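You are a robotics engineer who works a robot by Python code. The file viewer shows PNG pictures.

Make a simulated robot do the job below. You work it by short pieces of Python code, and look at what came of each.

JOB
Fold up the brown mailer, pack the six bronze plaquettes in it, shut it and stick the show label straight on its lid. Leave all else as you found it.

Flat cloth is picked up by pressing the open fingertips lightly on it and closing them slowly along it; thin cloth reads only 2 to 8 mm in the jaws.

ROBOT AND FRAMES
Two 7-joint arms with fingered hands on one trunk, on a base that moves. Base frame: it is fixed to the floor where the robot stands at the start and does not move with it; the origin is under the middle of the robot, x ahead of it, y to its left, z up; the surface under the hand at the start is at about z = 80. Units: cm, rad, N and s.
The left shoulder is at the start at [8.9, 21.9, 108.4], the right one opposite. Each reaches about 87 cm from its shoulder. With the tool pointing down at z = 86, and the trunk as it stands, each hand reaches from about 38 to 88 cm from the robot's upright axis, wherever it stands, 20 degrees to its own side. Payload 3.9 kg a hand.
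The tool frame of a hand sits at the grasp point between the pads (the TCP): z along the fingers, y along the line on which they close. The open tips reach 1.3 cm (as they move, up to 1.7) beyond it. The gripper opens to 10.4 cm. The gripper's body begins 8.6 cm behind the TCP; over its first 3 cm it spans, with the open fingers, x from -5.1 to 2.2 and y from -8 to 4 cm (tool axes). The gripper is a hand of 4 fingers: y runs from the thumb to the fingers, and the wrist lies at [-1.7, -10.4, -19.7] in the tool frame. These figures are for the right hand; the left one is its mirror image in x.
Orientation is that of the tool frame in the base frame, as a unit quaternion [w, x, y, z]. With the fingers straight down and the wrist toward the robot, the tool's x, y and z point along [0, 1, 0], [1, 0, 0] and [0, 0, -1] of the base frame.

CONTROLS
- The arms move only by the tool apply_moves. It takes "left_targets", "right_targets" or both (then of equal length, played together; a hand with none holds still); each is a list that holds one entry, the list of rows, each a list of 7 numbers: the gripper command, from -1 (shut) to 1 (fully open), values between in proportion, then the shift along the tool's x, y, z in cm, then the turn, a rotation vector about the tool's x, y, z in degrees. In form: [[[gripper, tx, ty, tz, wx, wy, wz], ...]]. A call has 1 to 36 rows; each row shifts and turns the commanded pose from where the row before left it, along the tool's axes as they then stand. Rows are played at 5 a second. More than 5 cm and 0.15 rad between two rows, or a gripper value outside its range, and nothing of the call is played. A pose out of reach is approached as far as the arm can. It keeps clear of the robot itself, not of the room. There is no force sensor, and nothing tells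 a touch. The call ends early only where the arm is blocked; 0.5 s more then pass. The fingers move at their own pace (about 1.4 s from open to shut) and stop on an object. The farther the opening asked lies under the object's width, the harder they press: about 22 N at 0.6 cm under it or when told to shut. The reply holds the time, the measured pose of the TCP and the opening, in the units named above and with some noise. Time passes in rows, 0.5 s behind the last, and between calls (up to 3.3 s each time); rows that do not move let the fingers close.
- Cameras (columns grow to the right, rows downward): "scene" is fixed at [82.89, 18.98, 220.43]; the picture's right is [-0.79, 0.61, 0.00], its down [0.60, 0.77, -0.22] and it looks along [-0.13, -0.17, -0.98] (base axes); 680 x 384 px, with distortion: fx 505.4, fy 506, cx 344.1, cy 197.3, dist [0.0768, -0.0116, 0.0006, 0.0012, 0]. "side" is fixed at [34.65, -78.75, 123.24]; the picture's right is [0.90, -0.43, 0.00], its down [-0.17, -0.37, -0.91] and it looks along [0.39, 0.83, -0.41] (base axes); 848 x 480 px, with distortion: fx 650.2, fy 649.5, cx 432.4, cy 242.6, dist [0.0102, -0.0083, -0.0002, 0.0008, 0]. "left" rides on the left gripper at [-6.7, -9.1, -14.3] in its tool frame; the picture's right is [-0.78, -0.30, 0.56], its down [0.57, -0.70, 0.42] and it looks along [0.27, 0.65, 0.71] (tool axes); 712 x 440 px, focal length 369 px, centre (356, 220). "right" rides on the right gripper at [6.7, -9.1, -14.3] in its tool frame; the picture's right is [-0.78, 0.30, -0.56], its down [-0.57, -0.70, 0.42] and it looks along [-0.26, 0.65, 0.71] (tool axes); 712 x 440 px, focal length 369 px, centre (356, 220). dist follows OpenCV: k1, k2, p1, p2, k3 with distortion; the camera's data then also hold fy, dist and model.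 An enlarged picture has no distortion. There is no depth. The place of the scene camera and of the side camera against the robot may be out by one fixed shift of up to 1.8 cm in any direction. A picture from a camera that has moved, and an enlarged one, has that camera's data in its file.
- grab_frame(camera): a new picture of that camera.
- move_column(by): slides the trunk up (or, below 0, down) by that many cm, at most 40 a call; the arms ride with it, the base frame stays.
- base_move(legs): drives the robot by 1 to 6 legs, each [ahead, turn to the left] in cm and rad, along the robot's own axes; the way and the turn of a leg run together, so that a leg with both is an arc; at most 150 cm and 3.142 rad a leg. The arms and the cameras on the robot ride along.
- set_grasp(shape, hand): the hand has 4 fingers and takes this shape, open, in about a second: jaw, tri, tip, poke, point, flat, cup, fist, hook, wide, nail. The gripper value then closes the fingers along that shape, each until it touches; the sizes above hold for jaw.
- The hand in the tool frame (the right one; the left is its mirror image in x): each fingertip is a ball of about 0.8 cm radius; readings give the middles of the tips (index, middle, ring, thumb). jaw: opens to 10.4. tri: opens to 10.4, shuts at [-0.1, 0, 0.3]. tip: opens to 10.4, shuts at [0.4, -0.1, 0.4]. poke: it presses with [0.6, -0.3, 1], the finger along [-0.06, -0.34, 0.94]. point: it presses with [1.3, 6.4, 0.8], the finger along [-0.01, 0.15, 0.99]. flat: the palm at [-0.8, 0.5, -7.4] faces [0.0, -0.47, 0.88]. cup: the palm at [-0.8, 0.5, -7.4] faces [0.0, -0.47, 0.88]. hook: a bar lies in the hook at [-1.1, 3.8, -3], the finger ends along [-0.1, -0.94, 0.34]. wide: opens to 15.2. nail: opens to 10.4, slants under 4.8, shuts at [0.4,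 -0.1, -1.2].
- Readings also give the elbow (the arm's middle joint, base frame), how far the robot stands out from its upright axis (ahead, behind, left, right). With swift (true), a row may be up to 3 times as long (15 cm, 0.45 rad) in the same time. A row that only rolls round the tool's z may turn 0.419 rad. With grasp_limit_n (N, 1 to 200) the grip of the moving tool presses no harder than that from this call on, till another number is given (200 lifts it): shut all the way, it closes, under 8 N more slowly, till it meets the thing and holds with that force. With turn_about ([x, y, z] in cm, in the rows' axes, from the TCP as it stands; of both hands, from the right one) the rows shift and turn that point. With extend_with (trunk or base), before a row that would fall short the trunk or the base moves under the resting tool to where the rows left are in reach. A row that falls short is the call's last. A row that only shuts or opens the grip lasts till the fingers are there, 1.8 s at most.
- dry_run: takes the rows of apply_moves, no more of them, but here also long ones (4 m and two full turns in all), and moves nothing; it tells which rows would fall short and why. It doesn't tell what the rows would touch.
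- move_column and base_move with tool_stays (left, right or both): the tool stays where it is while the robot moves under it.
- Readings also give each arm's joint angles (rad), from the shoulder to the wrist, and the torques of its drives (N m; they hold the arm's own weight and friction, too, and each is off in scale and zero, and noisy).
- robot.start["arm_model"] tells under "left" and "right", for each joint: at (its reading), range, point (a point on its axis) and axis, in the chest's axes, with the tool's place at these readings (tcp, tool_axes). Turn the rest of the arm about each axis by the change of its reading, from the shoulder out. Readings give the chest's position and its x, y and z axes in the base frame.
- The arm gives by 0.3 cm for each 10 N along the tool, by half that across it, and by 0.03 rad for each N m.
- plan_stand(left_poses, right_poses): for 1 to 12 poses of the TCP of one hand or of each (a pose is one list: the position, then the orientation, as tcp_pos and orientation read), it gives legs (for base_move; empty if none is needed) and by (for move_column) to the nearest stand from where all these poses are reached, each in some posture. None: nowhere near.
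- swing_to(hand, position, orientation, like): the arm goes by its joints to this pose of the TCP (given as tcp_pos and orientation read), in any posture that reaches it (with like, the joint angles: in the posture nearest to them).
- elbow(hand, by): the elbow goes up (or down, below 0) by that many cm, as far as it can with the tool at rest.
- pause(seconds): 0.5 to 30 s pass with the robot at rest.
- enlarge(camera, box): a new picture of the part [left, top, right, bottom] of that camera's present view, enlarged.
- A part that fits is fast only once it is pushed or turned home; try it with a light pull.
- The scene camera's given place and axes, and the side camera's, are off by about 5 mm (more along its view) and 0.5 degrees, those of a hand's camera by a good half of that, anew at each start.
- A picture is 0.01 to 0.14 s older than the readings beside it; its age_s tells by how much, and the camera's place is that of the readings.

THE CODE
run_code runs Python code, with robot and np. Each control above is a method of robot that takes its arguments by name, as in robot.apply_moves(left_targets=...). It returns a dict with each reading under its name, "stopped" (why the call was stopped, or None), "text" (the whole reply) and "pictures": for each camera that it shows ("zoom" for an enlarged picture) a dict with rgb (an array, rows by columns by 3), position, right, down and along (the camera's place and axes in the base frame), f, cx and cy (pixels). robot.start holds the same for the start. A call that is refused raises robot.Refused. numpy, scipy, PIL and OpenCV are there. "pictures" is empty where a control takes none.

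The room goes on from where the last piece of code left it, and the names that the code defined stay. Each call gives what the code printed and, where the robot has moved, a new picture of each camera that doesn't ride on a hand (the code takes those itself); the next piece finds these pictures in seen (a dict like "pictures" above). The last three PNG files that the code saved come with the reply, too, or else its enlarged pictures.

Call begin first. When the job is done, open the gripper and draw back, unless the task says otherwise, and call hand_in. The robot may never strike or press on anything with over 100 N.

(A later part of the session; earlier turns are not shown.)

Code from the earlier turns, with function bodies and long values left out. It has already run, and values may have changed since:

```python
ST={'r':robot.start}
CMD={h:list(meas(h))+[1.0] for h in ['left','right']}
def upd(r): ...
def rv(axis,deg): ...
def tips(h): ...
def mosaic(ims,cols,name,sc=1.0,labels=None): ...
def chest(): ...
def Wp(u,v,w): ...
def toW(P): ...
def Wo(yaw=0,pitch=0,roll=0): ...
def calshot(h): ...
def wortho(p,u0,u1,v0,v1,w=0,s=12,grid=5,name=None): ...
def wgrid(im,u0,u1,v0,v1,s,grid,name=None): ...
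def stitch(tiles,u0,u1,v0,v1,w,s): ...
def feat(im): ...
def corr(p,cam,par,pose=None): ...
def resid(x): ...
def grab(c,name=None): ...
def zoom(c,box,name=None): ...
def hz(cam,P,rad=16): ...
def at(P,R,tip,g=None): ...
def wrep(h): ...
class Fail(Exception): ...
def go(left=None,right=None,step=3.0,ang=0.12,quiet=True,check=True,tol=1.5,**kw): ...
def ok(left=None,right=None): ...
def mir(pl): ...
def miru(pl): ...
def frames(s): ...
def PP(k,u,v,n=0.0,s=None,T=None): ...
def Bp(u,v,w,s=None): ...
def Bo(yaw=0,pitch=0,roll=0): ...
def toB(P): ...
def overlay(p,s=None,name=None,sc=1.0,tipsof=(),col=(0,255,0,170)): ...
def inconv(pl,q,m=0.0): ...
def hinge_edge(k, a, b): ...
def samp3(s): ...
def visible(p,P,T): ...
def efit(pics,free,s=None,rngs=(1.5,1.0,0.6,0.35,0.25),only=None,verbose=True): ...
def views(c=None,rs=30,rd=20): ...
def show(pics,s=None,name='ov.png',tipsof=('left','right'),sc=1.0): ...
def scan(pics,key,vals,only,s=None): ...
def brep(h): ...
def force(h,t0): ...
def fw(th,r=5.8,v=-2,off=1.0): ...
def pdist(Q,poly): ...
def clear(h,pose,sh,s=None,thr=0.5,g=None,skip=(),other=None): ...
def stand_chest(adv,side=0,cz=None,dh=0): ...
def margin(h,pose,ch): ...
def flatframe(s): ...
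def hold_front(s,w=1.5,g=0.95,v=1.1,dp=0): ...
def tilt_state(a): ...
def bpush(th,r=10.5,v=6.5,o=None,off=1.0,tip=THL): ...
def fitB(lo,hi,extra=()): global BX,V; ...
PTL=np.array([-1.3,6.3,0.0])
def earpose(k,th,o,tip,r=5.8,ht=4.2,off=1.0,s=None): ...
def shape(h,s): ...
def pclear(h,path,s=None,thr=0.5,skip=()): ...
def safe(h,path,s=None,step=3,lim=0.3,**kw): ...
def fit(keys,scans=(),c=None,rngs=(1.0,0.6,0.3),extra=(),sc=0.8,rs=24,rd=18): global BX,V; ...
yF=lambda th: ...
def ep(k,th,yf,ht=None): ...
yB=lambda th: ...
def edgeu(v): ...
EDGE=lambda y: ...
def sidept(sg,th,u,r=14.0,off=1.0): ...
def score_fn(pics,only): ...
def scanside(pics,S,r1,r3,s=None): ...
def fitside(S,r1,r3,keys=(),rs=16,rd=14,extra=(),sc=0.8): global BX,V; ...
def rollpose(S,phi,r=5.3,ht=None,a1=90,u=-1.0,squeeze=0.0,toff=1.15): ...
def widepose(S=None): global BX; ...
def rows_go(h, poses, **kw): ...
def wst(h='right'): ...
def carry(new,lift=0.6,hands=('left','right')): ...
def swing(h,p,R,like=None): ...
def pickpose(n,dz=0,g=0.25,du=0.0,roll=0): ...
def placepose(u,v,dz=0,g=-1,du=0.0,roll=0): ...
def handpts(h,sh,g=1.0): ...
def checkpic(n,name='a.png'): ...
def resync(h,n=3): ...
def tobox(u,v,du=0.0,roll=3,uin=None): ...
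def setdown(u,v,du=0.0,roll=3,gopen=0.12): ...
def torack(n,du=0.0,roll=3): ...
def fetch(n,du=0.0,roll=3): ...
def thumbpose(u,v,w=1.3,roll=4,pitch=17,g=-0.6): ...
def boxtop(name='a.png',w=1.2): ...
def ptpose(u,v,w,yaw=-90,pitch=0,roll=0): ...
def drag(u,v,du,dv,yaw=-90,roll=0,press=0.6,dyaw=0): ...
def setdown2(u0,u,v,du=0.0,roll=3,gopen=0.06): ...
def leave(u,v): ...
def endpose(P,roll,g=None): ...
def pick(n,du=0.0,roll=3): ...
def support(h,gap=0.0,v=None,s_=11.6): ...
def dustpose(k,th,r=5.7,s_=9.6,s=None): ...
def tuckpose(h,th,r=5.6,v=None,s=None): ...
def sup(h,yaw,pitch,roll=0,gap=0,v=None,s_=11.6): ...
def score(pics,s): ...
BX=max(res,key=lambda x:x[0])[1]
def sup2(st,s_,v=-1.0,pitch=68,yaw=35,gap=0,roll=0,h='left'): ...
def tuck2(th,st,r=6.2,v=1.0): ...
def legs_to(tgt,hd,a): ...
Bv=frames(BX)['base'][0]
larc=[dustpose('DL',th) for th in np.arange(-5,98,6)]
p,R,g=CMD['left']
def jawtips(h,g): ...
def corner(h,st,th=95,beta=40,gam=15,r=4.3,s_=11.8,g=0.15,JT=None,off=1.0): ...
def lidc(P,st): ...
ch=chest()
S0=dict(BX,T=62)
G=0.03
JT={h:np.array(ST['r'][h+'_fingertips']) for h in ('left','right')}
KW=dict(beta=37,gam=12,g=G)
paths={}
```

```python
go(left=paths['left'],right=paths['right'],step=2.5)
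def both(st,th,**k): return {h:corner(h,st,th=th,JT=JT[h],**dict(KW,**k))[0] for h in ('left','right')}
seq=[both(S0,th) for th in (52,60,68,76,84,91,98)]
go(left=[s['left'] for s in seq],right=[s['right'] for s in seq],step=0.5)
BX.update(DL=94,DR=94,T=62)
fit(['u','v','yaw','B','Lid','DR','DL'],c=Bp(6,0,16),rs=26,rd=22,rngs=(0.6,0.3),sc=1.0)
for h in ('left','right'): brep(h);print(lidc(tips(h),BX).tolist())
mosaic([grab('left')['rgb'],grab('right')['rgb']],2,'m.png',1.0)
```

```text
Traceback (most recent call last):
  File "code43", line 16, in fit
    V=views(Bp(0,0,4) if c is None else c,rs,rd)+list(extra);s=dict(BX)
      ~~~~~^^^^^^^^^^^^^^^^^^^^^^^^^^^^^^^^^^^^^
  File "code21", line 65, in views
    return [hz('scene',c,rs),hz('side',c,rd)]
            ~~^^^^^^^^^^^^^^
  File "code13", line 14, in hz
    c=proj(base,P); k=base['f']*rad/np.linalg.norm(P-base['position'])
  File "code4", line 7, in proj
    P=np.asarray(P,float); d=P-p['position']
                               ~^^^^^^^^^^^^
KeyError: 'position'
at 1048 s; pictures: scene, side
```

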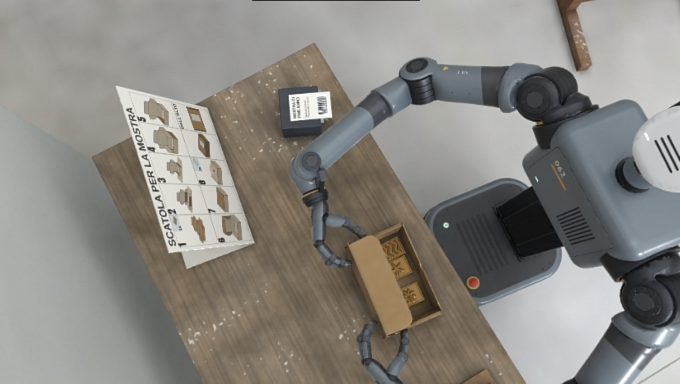

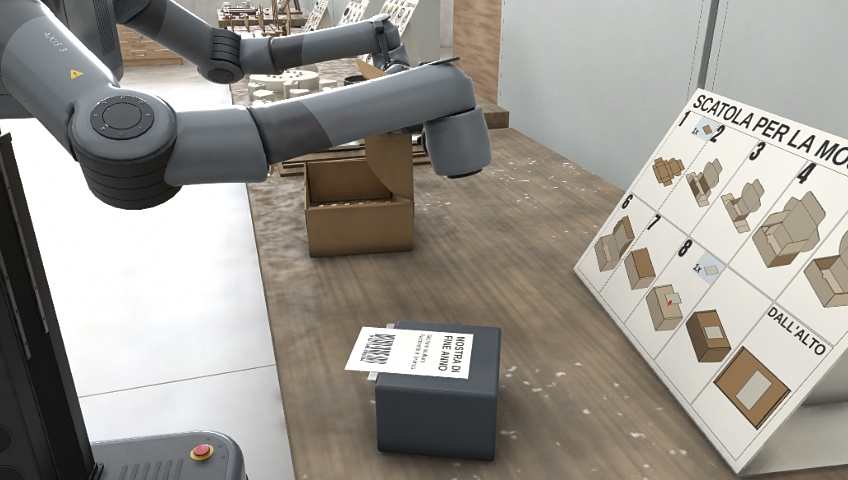

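```python
BS0=dict(S0);S0=grab('scene')
fit(['u','v','yaw','B','Lid','DR','DL'],c=Bp(6,0,16),rs=26,rd=22,rngs=(0.6,0.3),sc=1.0)
for h in ('left','right'): brep(h);print(lidc(tips(h),BX).tolist())
mosaic([grab('left')['rgb'],grab('right')['rgb']],2,'m.png',1.0)
```

```text
{'u': 2.22, 'v': 6.72, 'yaw': 5.5, 'B': 87.4, 'Lid': 3.2, 'DR': 89.2, 'DL': 91.0} n [146, 194] med 0.037
left tcpB [ 7.    9.91 19.95] err [-0.13  0.08 -0.01] w 5.44 tipsB [[9.4, 7.4, 20.8], [9.7, 7.7, 18.8], [10.1, 8.4, 16.6], [4.0, 11.8, 20.0]]
[[12.72, 7.36, -1.15], [10.69, 7.65, -1.46], [8.51, 8.41, -1.87], [11.94, 11.82, 4.27]]
right tcpB [ 7.24 -9.88 20.09] err [ 0.01 -0.12  0.18] w 5.32 tipsB [[9.7, -7.3, 20.9], [9.9, -7.6, 18.9], [10.3, -8.3, 16.8], [4.3, -11.9, 20.2]]
[[12.8, -7.28, -1.42], [10.83, -7.6, -1.65], [8.73, -8.35, -2.07], [12.17, -11.9, 3.93]]
at 1048 s; pictures: ov.png, m.png
```

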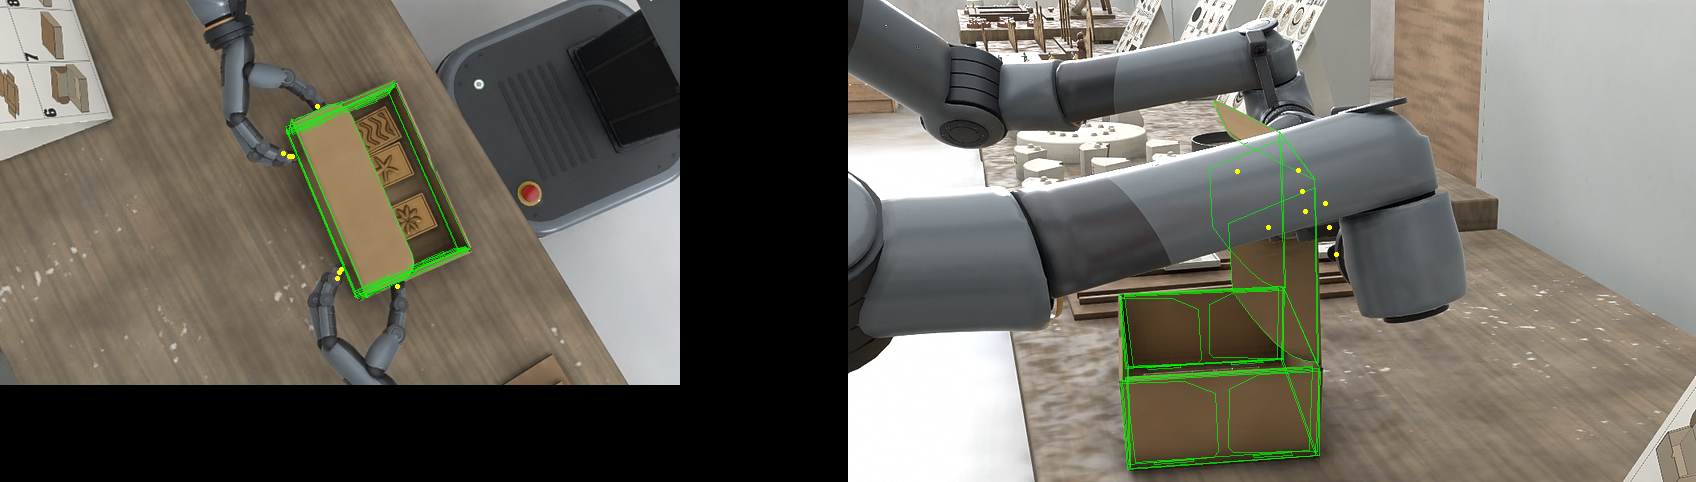

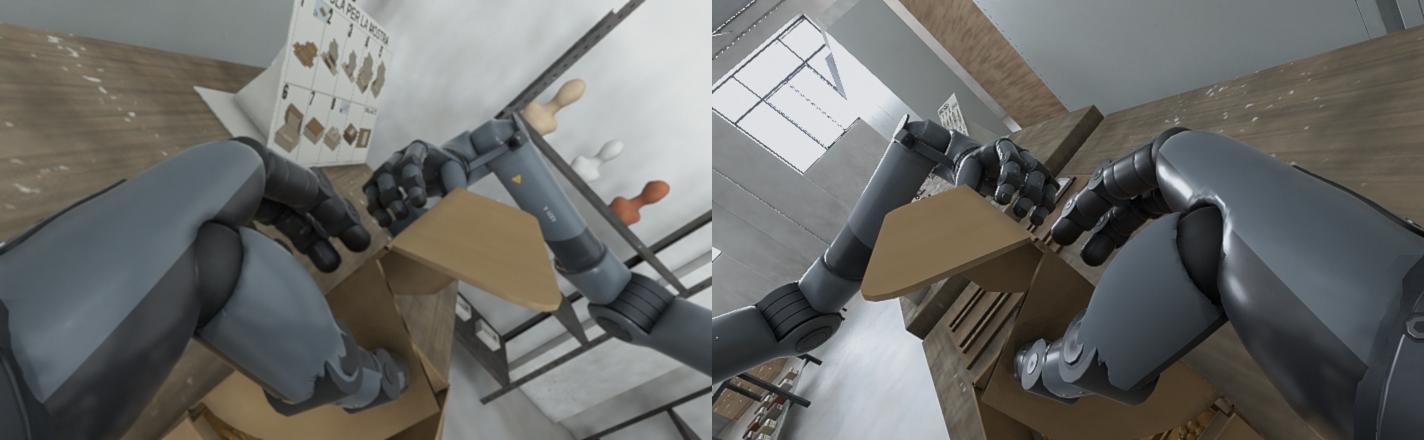

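```python
def swinglid(angles,th=98,**k):
    seq=[both(dict(BS0,Lid=a),th,**k) for a in angles]
    go(left=[s['left'] for s in seq],right=[s['right'] for s in seq],step=0.8,ang=0.06)
swinglid([5,10,15,20,25,30])
BX.update(DL=95,DR=95,Lid=29)
fit(['u','v','yaw','B','Lid','T'],c=Bp(2,0,12),rs=24,rd=20,rngs=(1.0,0.6,0.3),sc=1.0)
for h in ('left','right'): brep(h);print(lidc(tips(h),BX).tolist())
mosaic([grab('left')['rgb'],grab('right')['rgb']],2,'m.png',1.0)
```

```text
{'u': 2.23, 'v': 6.54, 'yaw': 5.7, 'B': 83.0, 'Lid': 36.9, 'T': 53.4} n [47, 163] med 0.03
left tcpB [ 1.41  9.94 17.95] err [-0.02 -0.05  0.07] w 5.28 tipsB [[3.1, 7.4, 19.9], [4.3, 7.7, 18.3], [5.8, 8.4, 16.6], [-1.2, 11.9, 16.6]]
[[13.23, 7.35, -0.9], [11.18, 7.69, -1.12], [9.0, 8.45, -1.54], [12.49, 11.94, 4.5]]
right tcpB [ 1.44 -9.74 18.04] err [-0.05 -0.14  0.18] w 5.35 tipsB [[3.1, -7.2, 20.0], [4.3, -7.5, 18.3], [5.8, -8.2, 16.7], [-1.2, -11.7, 16.7]]
[[13.3, -7.18, -0.89], [11.25, -7.46, -1.15], [9.15, -8.21, -1.58], [12.55, -11.75, 4.46]]
at 1051 s; pictures: scene, side, ov.png, m.png
```

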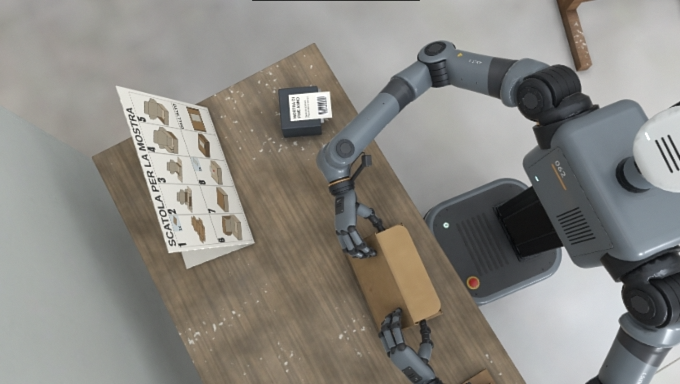

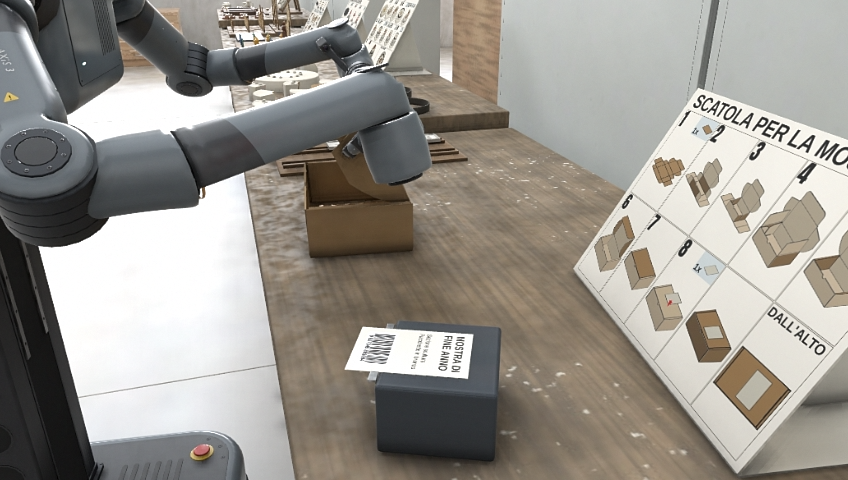

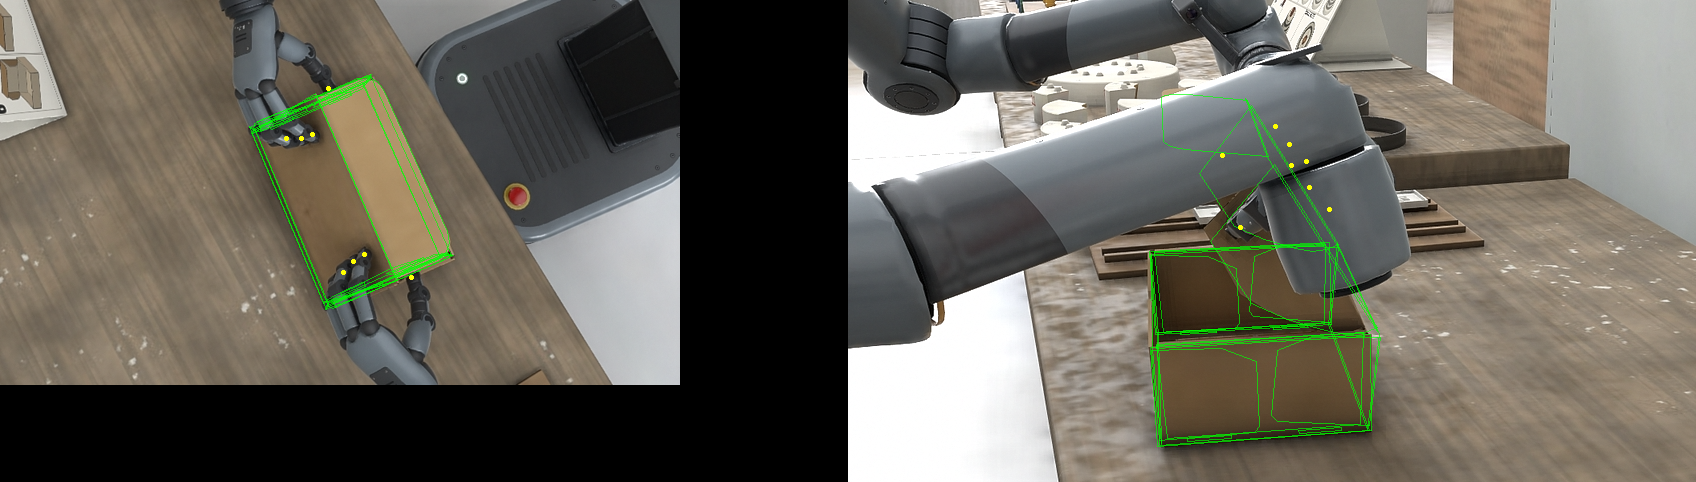

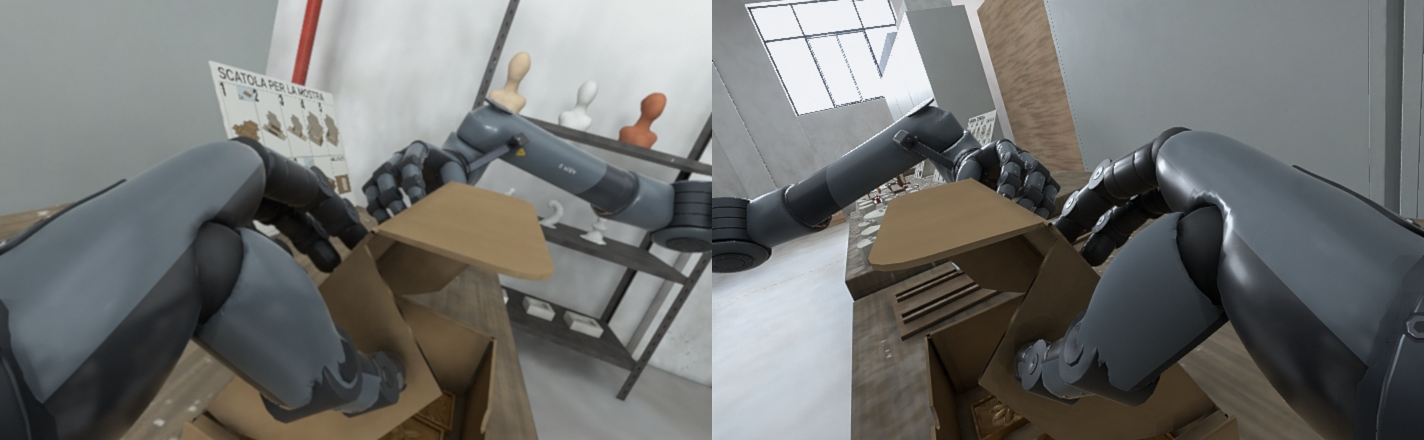

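```python
BX.update(BS0);BX.update(DL=95,DR=95,Lid=29)
z=zoom('side',[310,140,430,230]);z2=zoom('scene',[335,205,455,365])
mosaic([z['rgb'],z2['rgb']],2,'m.png',1.0)
```

```text
at 1051 s; pictures: m.png
```

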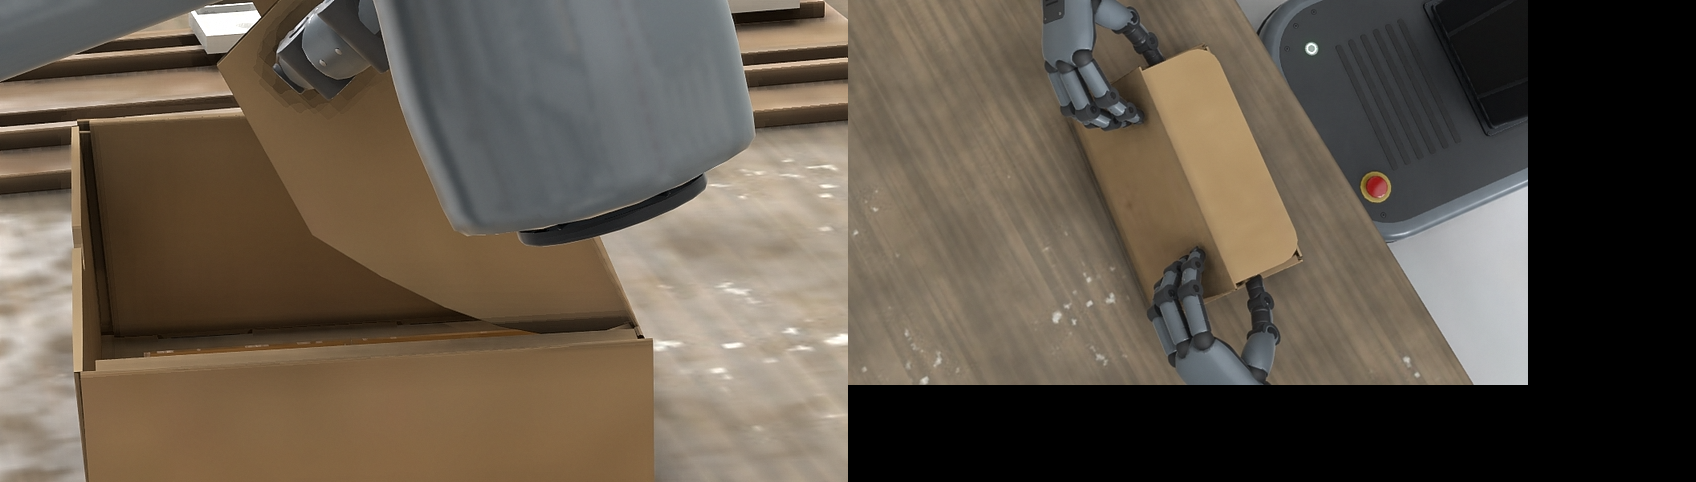

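```python
swinglid([34,38,42,46])
for h in ('left','right'): brep(h)
z=zoom('side',[300,140,430,230]);z2=zoom('scene',[335,205,455,365])
mosaic([z['rgb'],z2['rgb'],grab('left')['rgb'],grab('right')['rgb']],2,'m.png',1.0)
```

```text
left tcpB [-1.12  9.83 15.77] err [-0.1   0.03  0.15] w 5.37 tipsB [[0.0, 7.2, 18.1], [1.6, 7.6, 16.9], [3.5, 8.3, 15.6], [-3.2, 11.7, 13.6]]
right tcpB [-0.93 -9.87 15.82] err [-0.   -0.07  0.19] w 5.4 tipsB [[0.2, -7.4, 18.1], [1.8, -7.6, 16.9], [3.6, -8.4, 15.8], [-3.1, -11.7, 13.7]]
at 1053 s; pictures: scene, side, m.png
```

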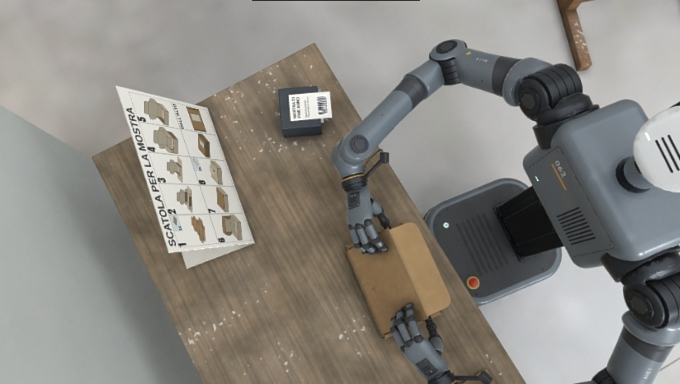

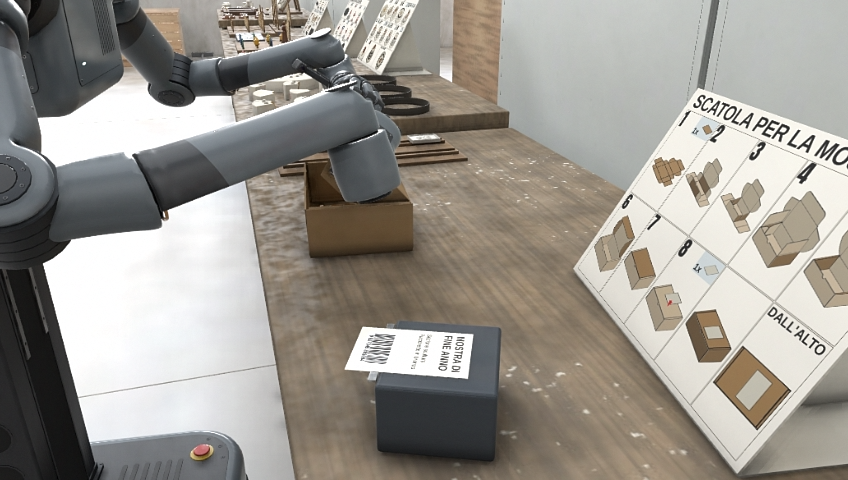

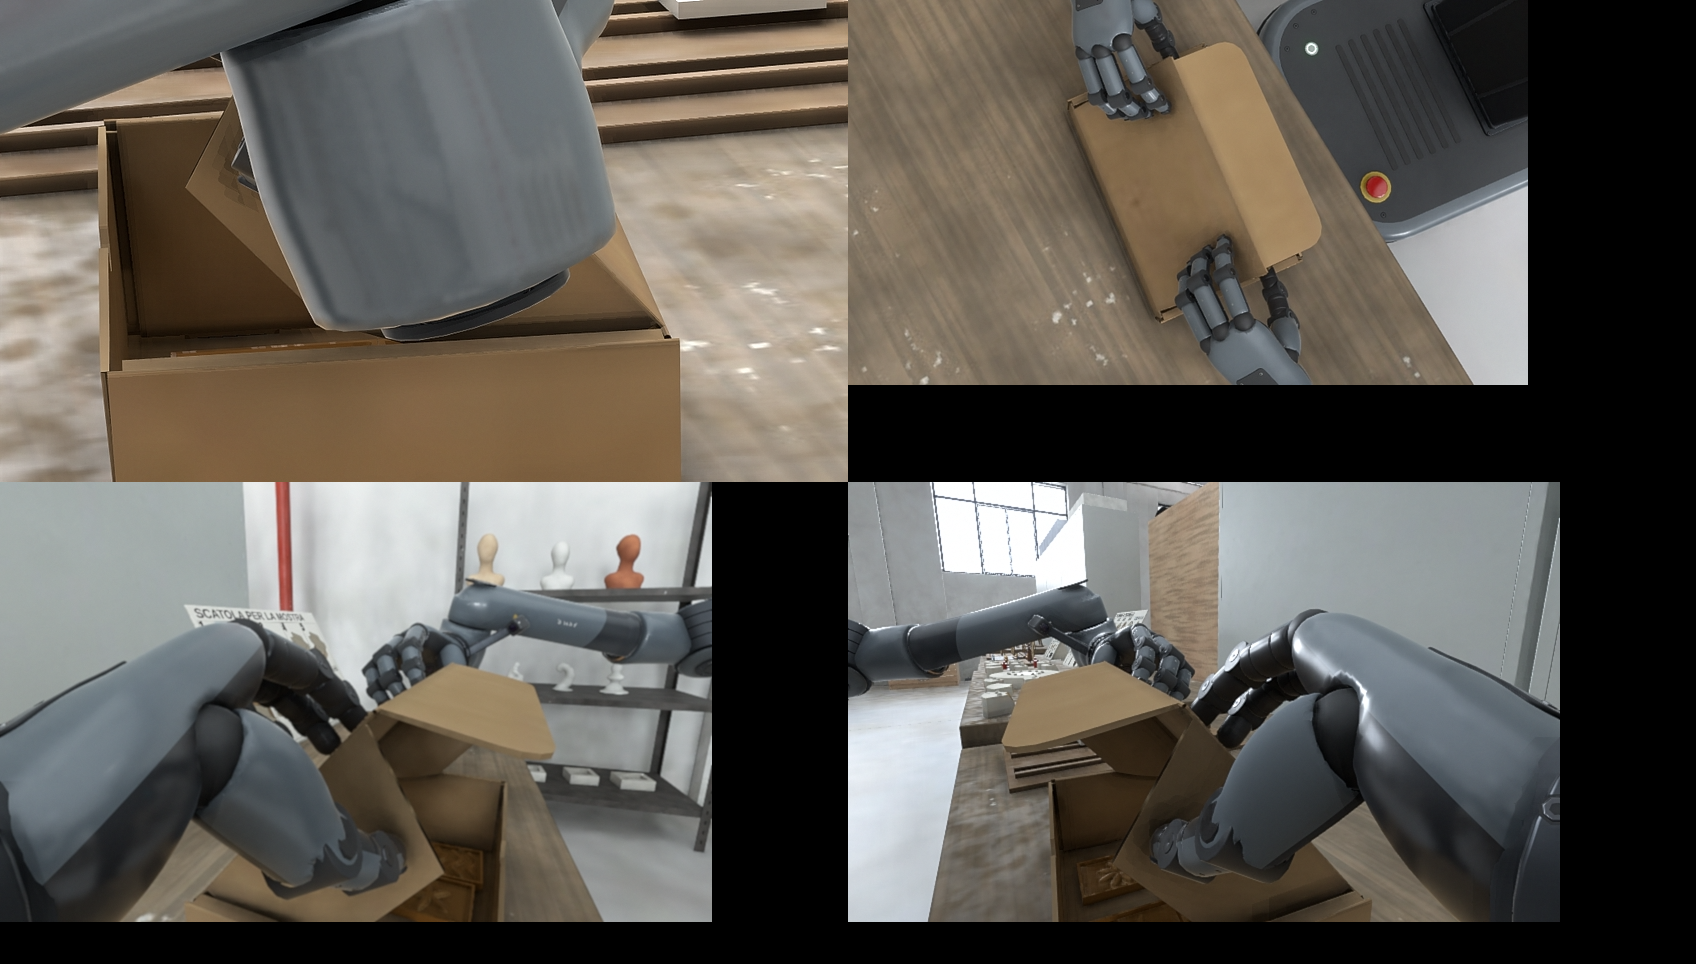

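```python
swinglid([50,54,58,62])
for h in ('left','right'): brep(h)
z=zoom('side',[280,130,430,260]);z2=zoom('scene',[335,205,455,365])
mosaic([z['rgb'],z2['rgb'],grab('left')['rgb'],grab('right')['rgb']],2,'m.png',1.0)
```

```text
left tcpB [-2.76  9.62 12.91] err [-0.02 -0.17  0.14] w 5.35 tipsB [[-2.4, 7.2, 15.4], [-0.4, 7.4, 14.7], [1.7, 8.2, 14.1], [-4.2, 11.5, 10.2]]
right tcpB [-2.72 -9.95 12.97] err [-0.07 -0.16  0.16] w 5.48 tipsB [[-2.3, -7.4, 15.4], [-0.4, -7.7, 14.8], [1.6, -8.4, 14.2], [-4.1, -11.9, 10.3]]
at 1055 s; pictures: scene, side, m.png
```

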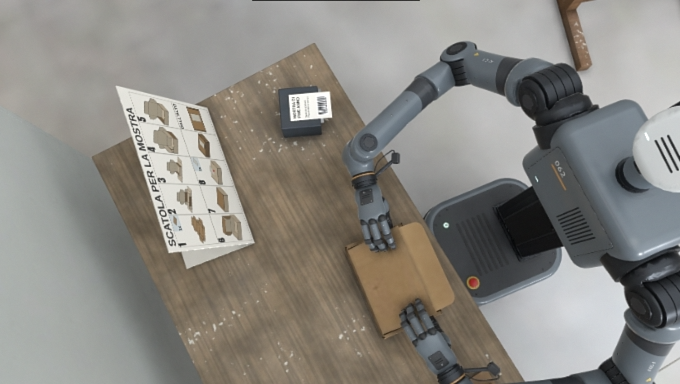

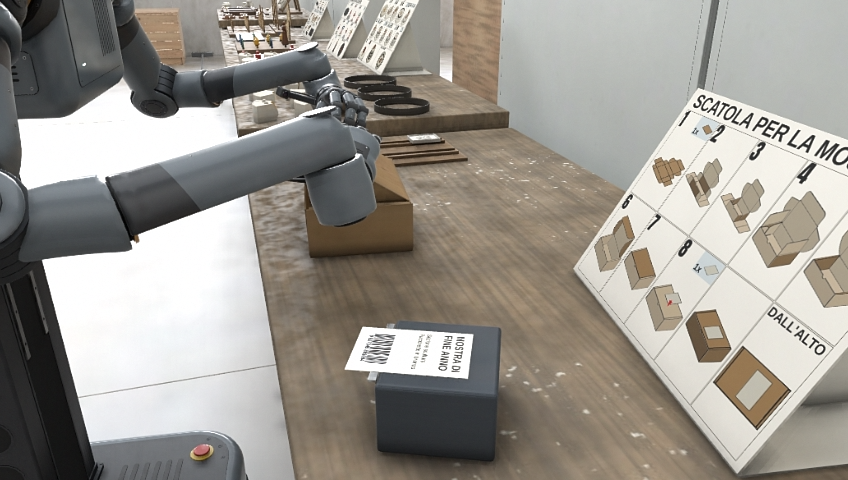

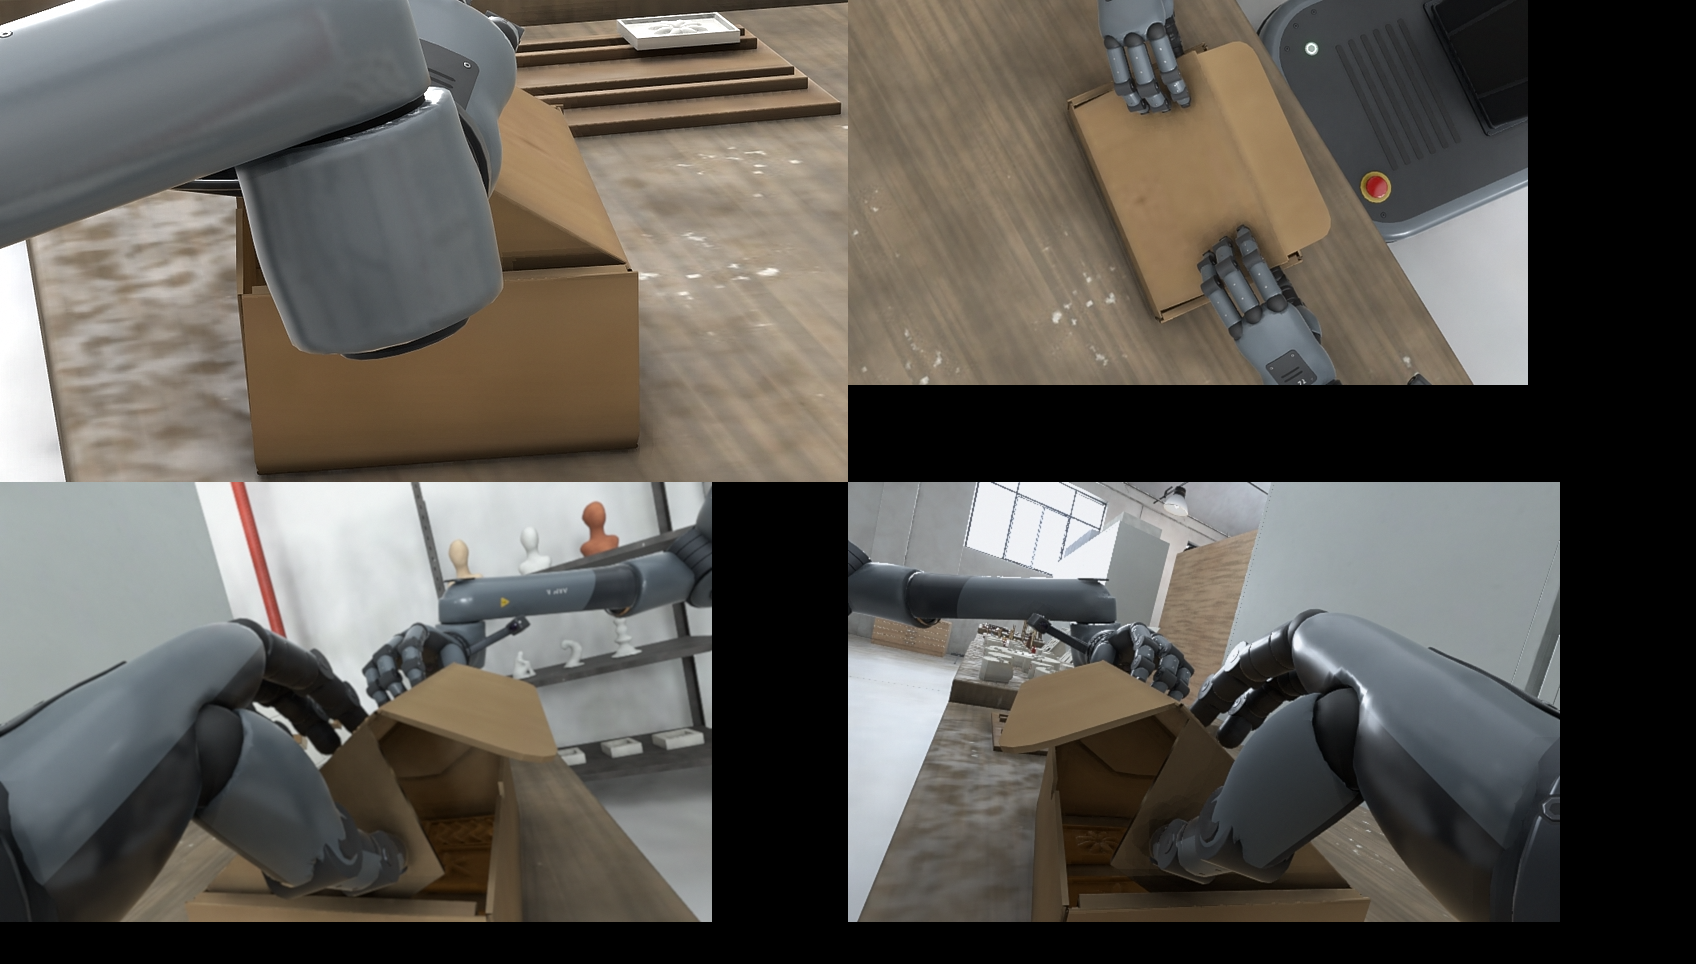

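```python
BX.update(DL=90,DR=90,Lid=61,T=62)
Bv=frames(BX)['base'][0]
p,R,g=CMD['right']
go(right=[(p+Bv@[0,-0.9,0.4],R,None),(p+Bv@[0,-2,1.2],R,None)],step=0.5)
go(right=[(p+Bv@[0,-8,5],R,None),(Bp(-4,-22,30),Bo(45,25),None)],step=2.5)
p,R,g=CMD['left']
go(left=[(p+Bv@[0,1.2,0],R,None)],step=0.4)
fit(['u','v','yaw','B','Lid','T','F'],c=Bp(0,0,9),rs=22,rd=18,rngs=(1.0,0.6,0.3),sc=1.0)
print(lidc(tips('left'),BX).tolist())
mosaic([grab('left')['rgb'],grab('right')['rgb']],2,'m.png',1.0)
```

```text
{'u': 2.21, 'v': 6.67, 'yaw': 5.8, 'B': 91.0, 'Lid': 56.3, 'T': 60.4, 'F': 89.0} n [79, 150] med 0.023
[[12.59, 8.43, -0.61], [10.6, 8.71, -1.07], [8.45, 9.48, -1.66], [11.39, 12.84, 4.69]]
at 1060 s; pictures: scene, side, ov.png, m.png
```

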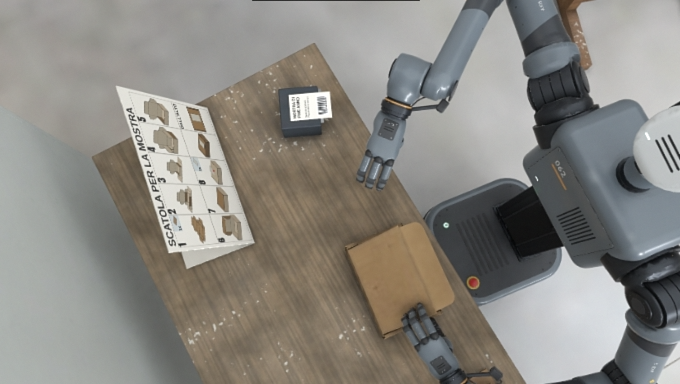

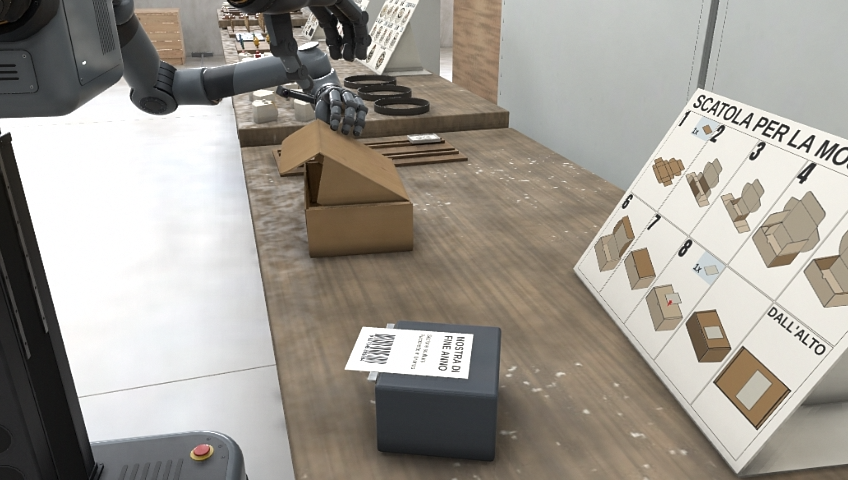

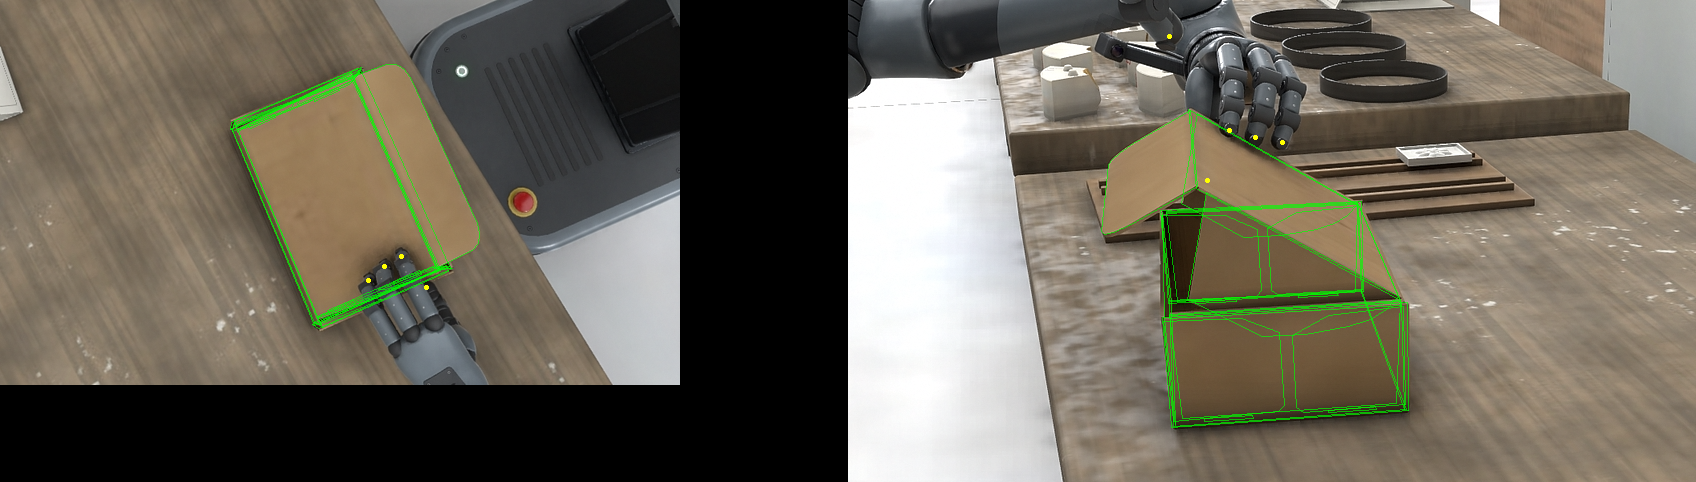

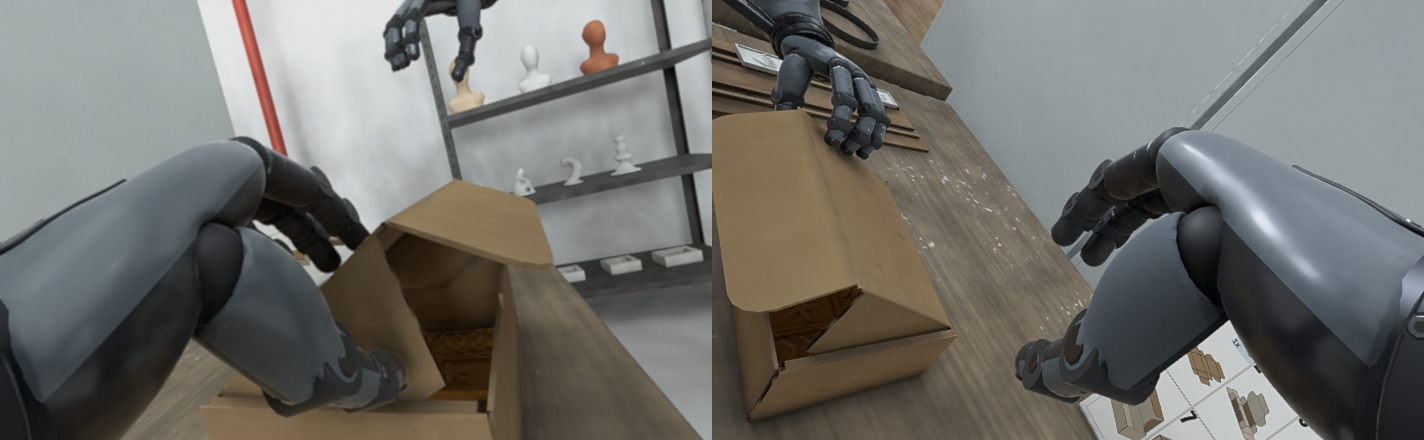

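```python
p,R,g=CMD['left'];en=frames(BX)['Lid'][0][:,2]
go(left=[(p-en*0.9,R,None)],step=0.3);upd(robot.pause(seconds=1.0))
fit(['B','Lid','T'],c=Bp(0,0,9),rs=22,rd=18,rngs=(1.0,0.6,0.3),sc=1.0)
print(BX['B']+BX['Lid'],lidc(tips('left'),BX).tolist())
```

```text
{'B': 90.9, 'Lid': 53.6, 'T': 60.2} n [82, 155] med 0.03
144.4794819876831 [[12.73, 8.31, -0.77], [10.77, 8.55, -1.37], [8.65, 9.31, -2.07], [11.26, 12.68, 4.41]]
at 1062 s; pictures: scene, side, ov.png
```

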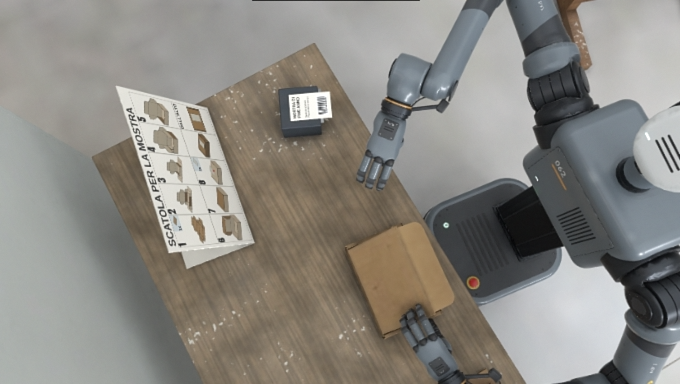

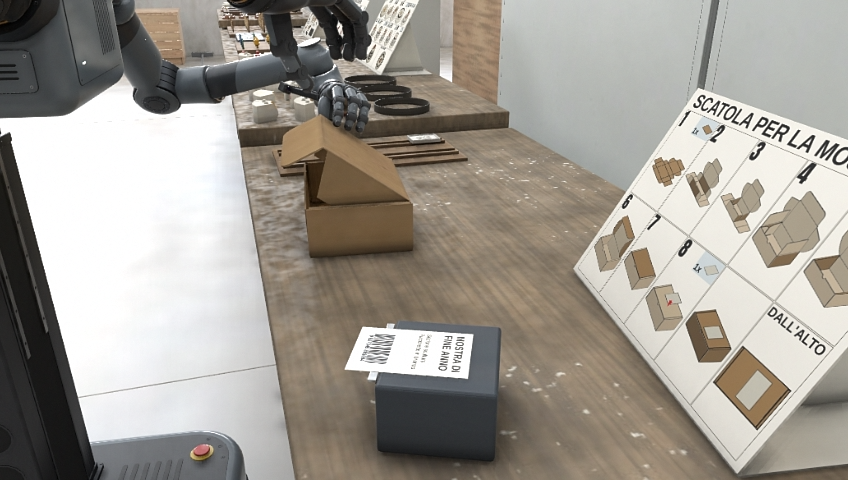

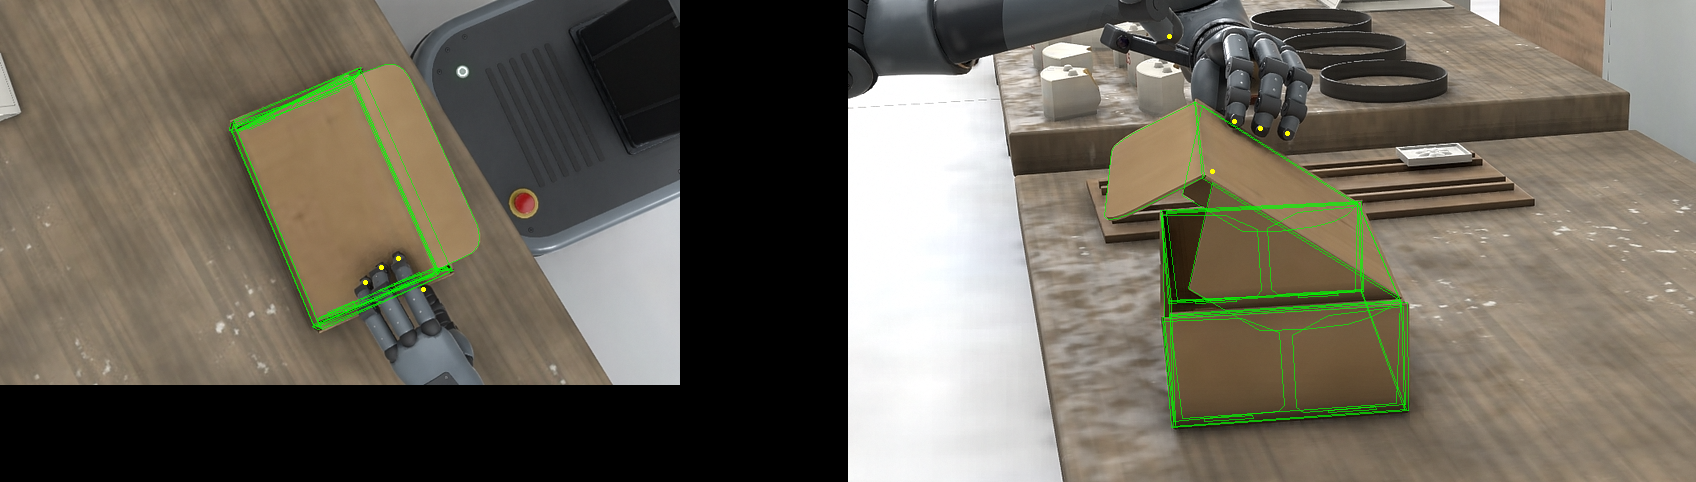

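```python
p,R,g=CMD['left']
go(left=[(p+en*1.1,R,None)],step=0.3)
fit(['B','Lid','T'],c=Bp(0,0,9),rs=22,rd=18,rngs=(1.0,0.6,0.3),sc=1.0)
def lidstate(al,B=88.5,**k): 
    st=dict(BX);st.update(B=B,Lid=180-al-B,**k);return st
def tgrasp(st,th,beta=45,psi=0,r=5.3,v=0.0,g=0.4,JT=None,off=1.0):
    st=dict(st);st['T']=th;T=frames(st);es,ev,en=T['Lid'][0].T;b=np.radians(beta)
    y=-np.cos(b)*en-np.sin(b)*es;z=np.sin(b)*en-np.cos(b)*es
    R=rv(-en,psi)@np.stack([np.cross(y,z),y,z],1);JT=jawtips('right',g) if JT is None else JT
    return (PP('T',31.6+r,v,-off,T=T)-R@JT[3],R,g),st
def stop(gap=0,v=1.0,w=5.0,yaw=75,pitch=20,st=None):
    return at(PP('B',8+w,v,-1.0-gap,st),Bo(-yaw,pitch),PTL)
for adv in (0,-4,-8):
    ch=stand_chest(adv,0,None)
    for beta,psi in [(45,0),(45,25),(35,0),(35,25)]:
        print(adv,beta,psi,[round(margin('right',tgrasp(lidstate(al),th,beta,psi)[0],ch),2) for al,th in [(31,50),(31,106),(22,106)]],end=' | ')
    print()
    print('   stop',[(y,p_,round(margin('left',stop(yaw=y,pitch=p_),ch),2)) for y,p_ in [(75,20),(75,0),(90,20),(60,0),(50,-15),(90,0)]])
for y,p_ in [(75,20),(75,0),(90,20),(60,0),(50,-15),(90,0)]: print(y,p_,clear('left',stop(yaw=y,pitch=p_),'point',lidstate(31),thr=1.0))
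```

```text
{'B': 91.1, 'Lid': 56.3, 'T': 60.4} n [77, 148] med 0.029
0 45 0 [np.float64(0.26), np.float64(0.25), np.float64(0.32)] | 0 45 25 [np.float64(0.06), np.float64(0.19), np.float64(0.23)] | 0 35 0 [np.float64(0.24), np.float64(0.28), np.float64(0.36)] | 0 35 25 [np.float64(0.05), np.float64(0.18), np.float64(0.26)] | 
   stop [(75, 20, np.float64(0.86)), (75, 0, np.float64(0.8)), (90, 20, np.float64(0.82)), (60, 0, np.float64(0.64)), (50, -15, np.float64(0.67)), (90, 0, np.float64(0.8))]
-4 45 0 [np.float64(0.33), np.float64(0.34), np.float64(0.4)] | -4 45 25 [np.float64(0.15), np.float64(0.27), np.float64(0.31)] | -4 35 0 [np.float64(0.26), np.float64(0.35), np.float64(0.43)] | -4 35 25 [np.float64(0.13), np.float64(0.26), np.float64(0.35)] | 
   stop [(75, 20, np.float64(1.06)), (75, 0, np.float64(0.93)), (90, 20, np.float64(0.75)), (60, 0, np.float64(0.81)), (50, -15, np.float64(0.79)), (90, 0, np.float64(0.77))]
-8 45 0 [np.float64(0.3), np.float64(0.45), np.float64(0.49)] | -8 45 25 [np.float64(0.26), np.float64(0.38), np.float64(0.41)] | -8 35 0 [np.float64(0.3), np.float64(0.45), np.float64(0.52)] | -8 35 25 [np.float64(0.23), np.float64(0.37), np.float64(0.44)] | 
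   stop [(75, 20, np.float64(0.91)), (75, 0, np.float64(0.9)), (90, 20, np.float64(0.25)), (60, 0, np.float64(1.0)), (50, -15, np.float64(0.81)), (90, 0, np.float64(0.6))]
75 20 {'th-DL': -1.2, 'th-Lid': -1.1, 'idx-B': -0.8, 'idx-Lid': -0.8, 'th-L2': -0.6, 'th-L3': -0.6, 'idxTip-B': -0.2, 'midTip-B': -0.0, 'thTip-B': -0.0, 'th-BL': 0.0, 'th-L1': -0.0, 'mid-B': 0.1, 'midTip-Lid': 0.2, 'th-B': 0.3, 'mid-Lid': 0.7, 'thTip-Lid': 0.8, 'palm-Lid': 0.9, 'palm-DL': 1.0}
75 0 {'th-Lid': -1.1, 'idx-B': -0.5, 'idx-Lid': -0.5, 'thTip-Lid': -0.4, 'idxTip-B': -0.2, 'thTip-B': -0.2, 'th-B': 0.2, 'mid-B': 0.3, 'mid-Lid': 0.3}
90 20 {'th-B': -1.3, 'th-Lid': -1.0, 'thTip-B': -0.9, 'th-DL': -0.6, 'idx-B': -0.3, 'idx-Lid': -0.3, 'idxTip-B': -0.2, 'th-BL': -0.2, 'th-L2': -0.2, 'th-L3': -0.2, 'th-L1': -0.1, 'thTip-Lid': 0.5}
60 0 {'th-Lid': -1.2, 'mid-Lid': -1.0, 'mid-B': -0.8, 'idx-B': -0.6, 'idx-Lid': -0.6, 'idxTip-B': -0.2, 'thTip-Lid': -0.0, 'ring-B': 0.3, 'ring-Lid': 0.3, 'midTip-Lid': 0.4, 'thTip-B': 0.5}
50 -15 {'th-Lid': -1.0, 'thTip-Lid': -0.7, 'idxTip-B': -0.2, 'idx-B': -0.2, 'idx-Lid': -0.2, 'mid-Lid': -0.0, 'mid-B': 0.1, 'thTip-B': 0.5}
90 0 {'thTip-B': -1.0, 'thTip-Lid': -0.8, 'th-Lid': -0.8, 'th-B': -0.7, 'idx-B': -0.3, 'idx-Lid': -0.3, 'idxTip-B': -0.2}
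at 1063 s; pictures: scene, side, ov.png
```

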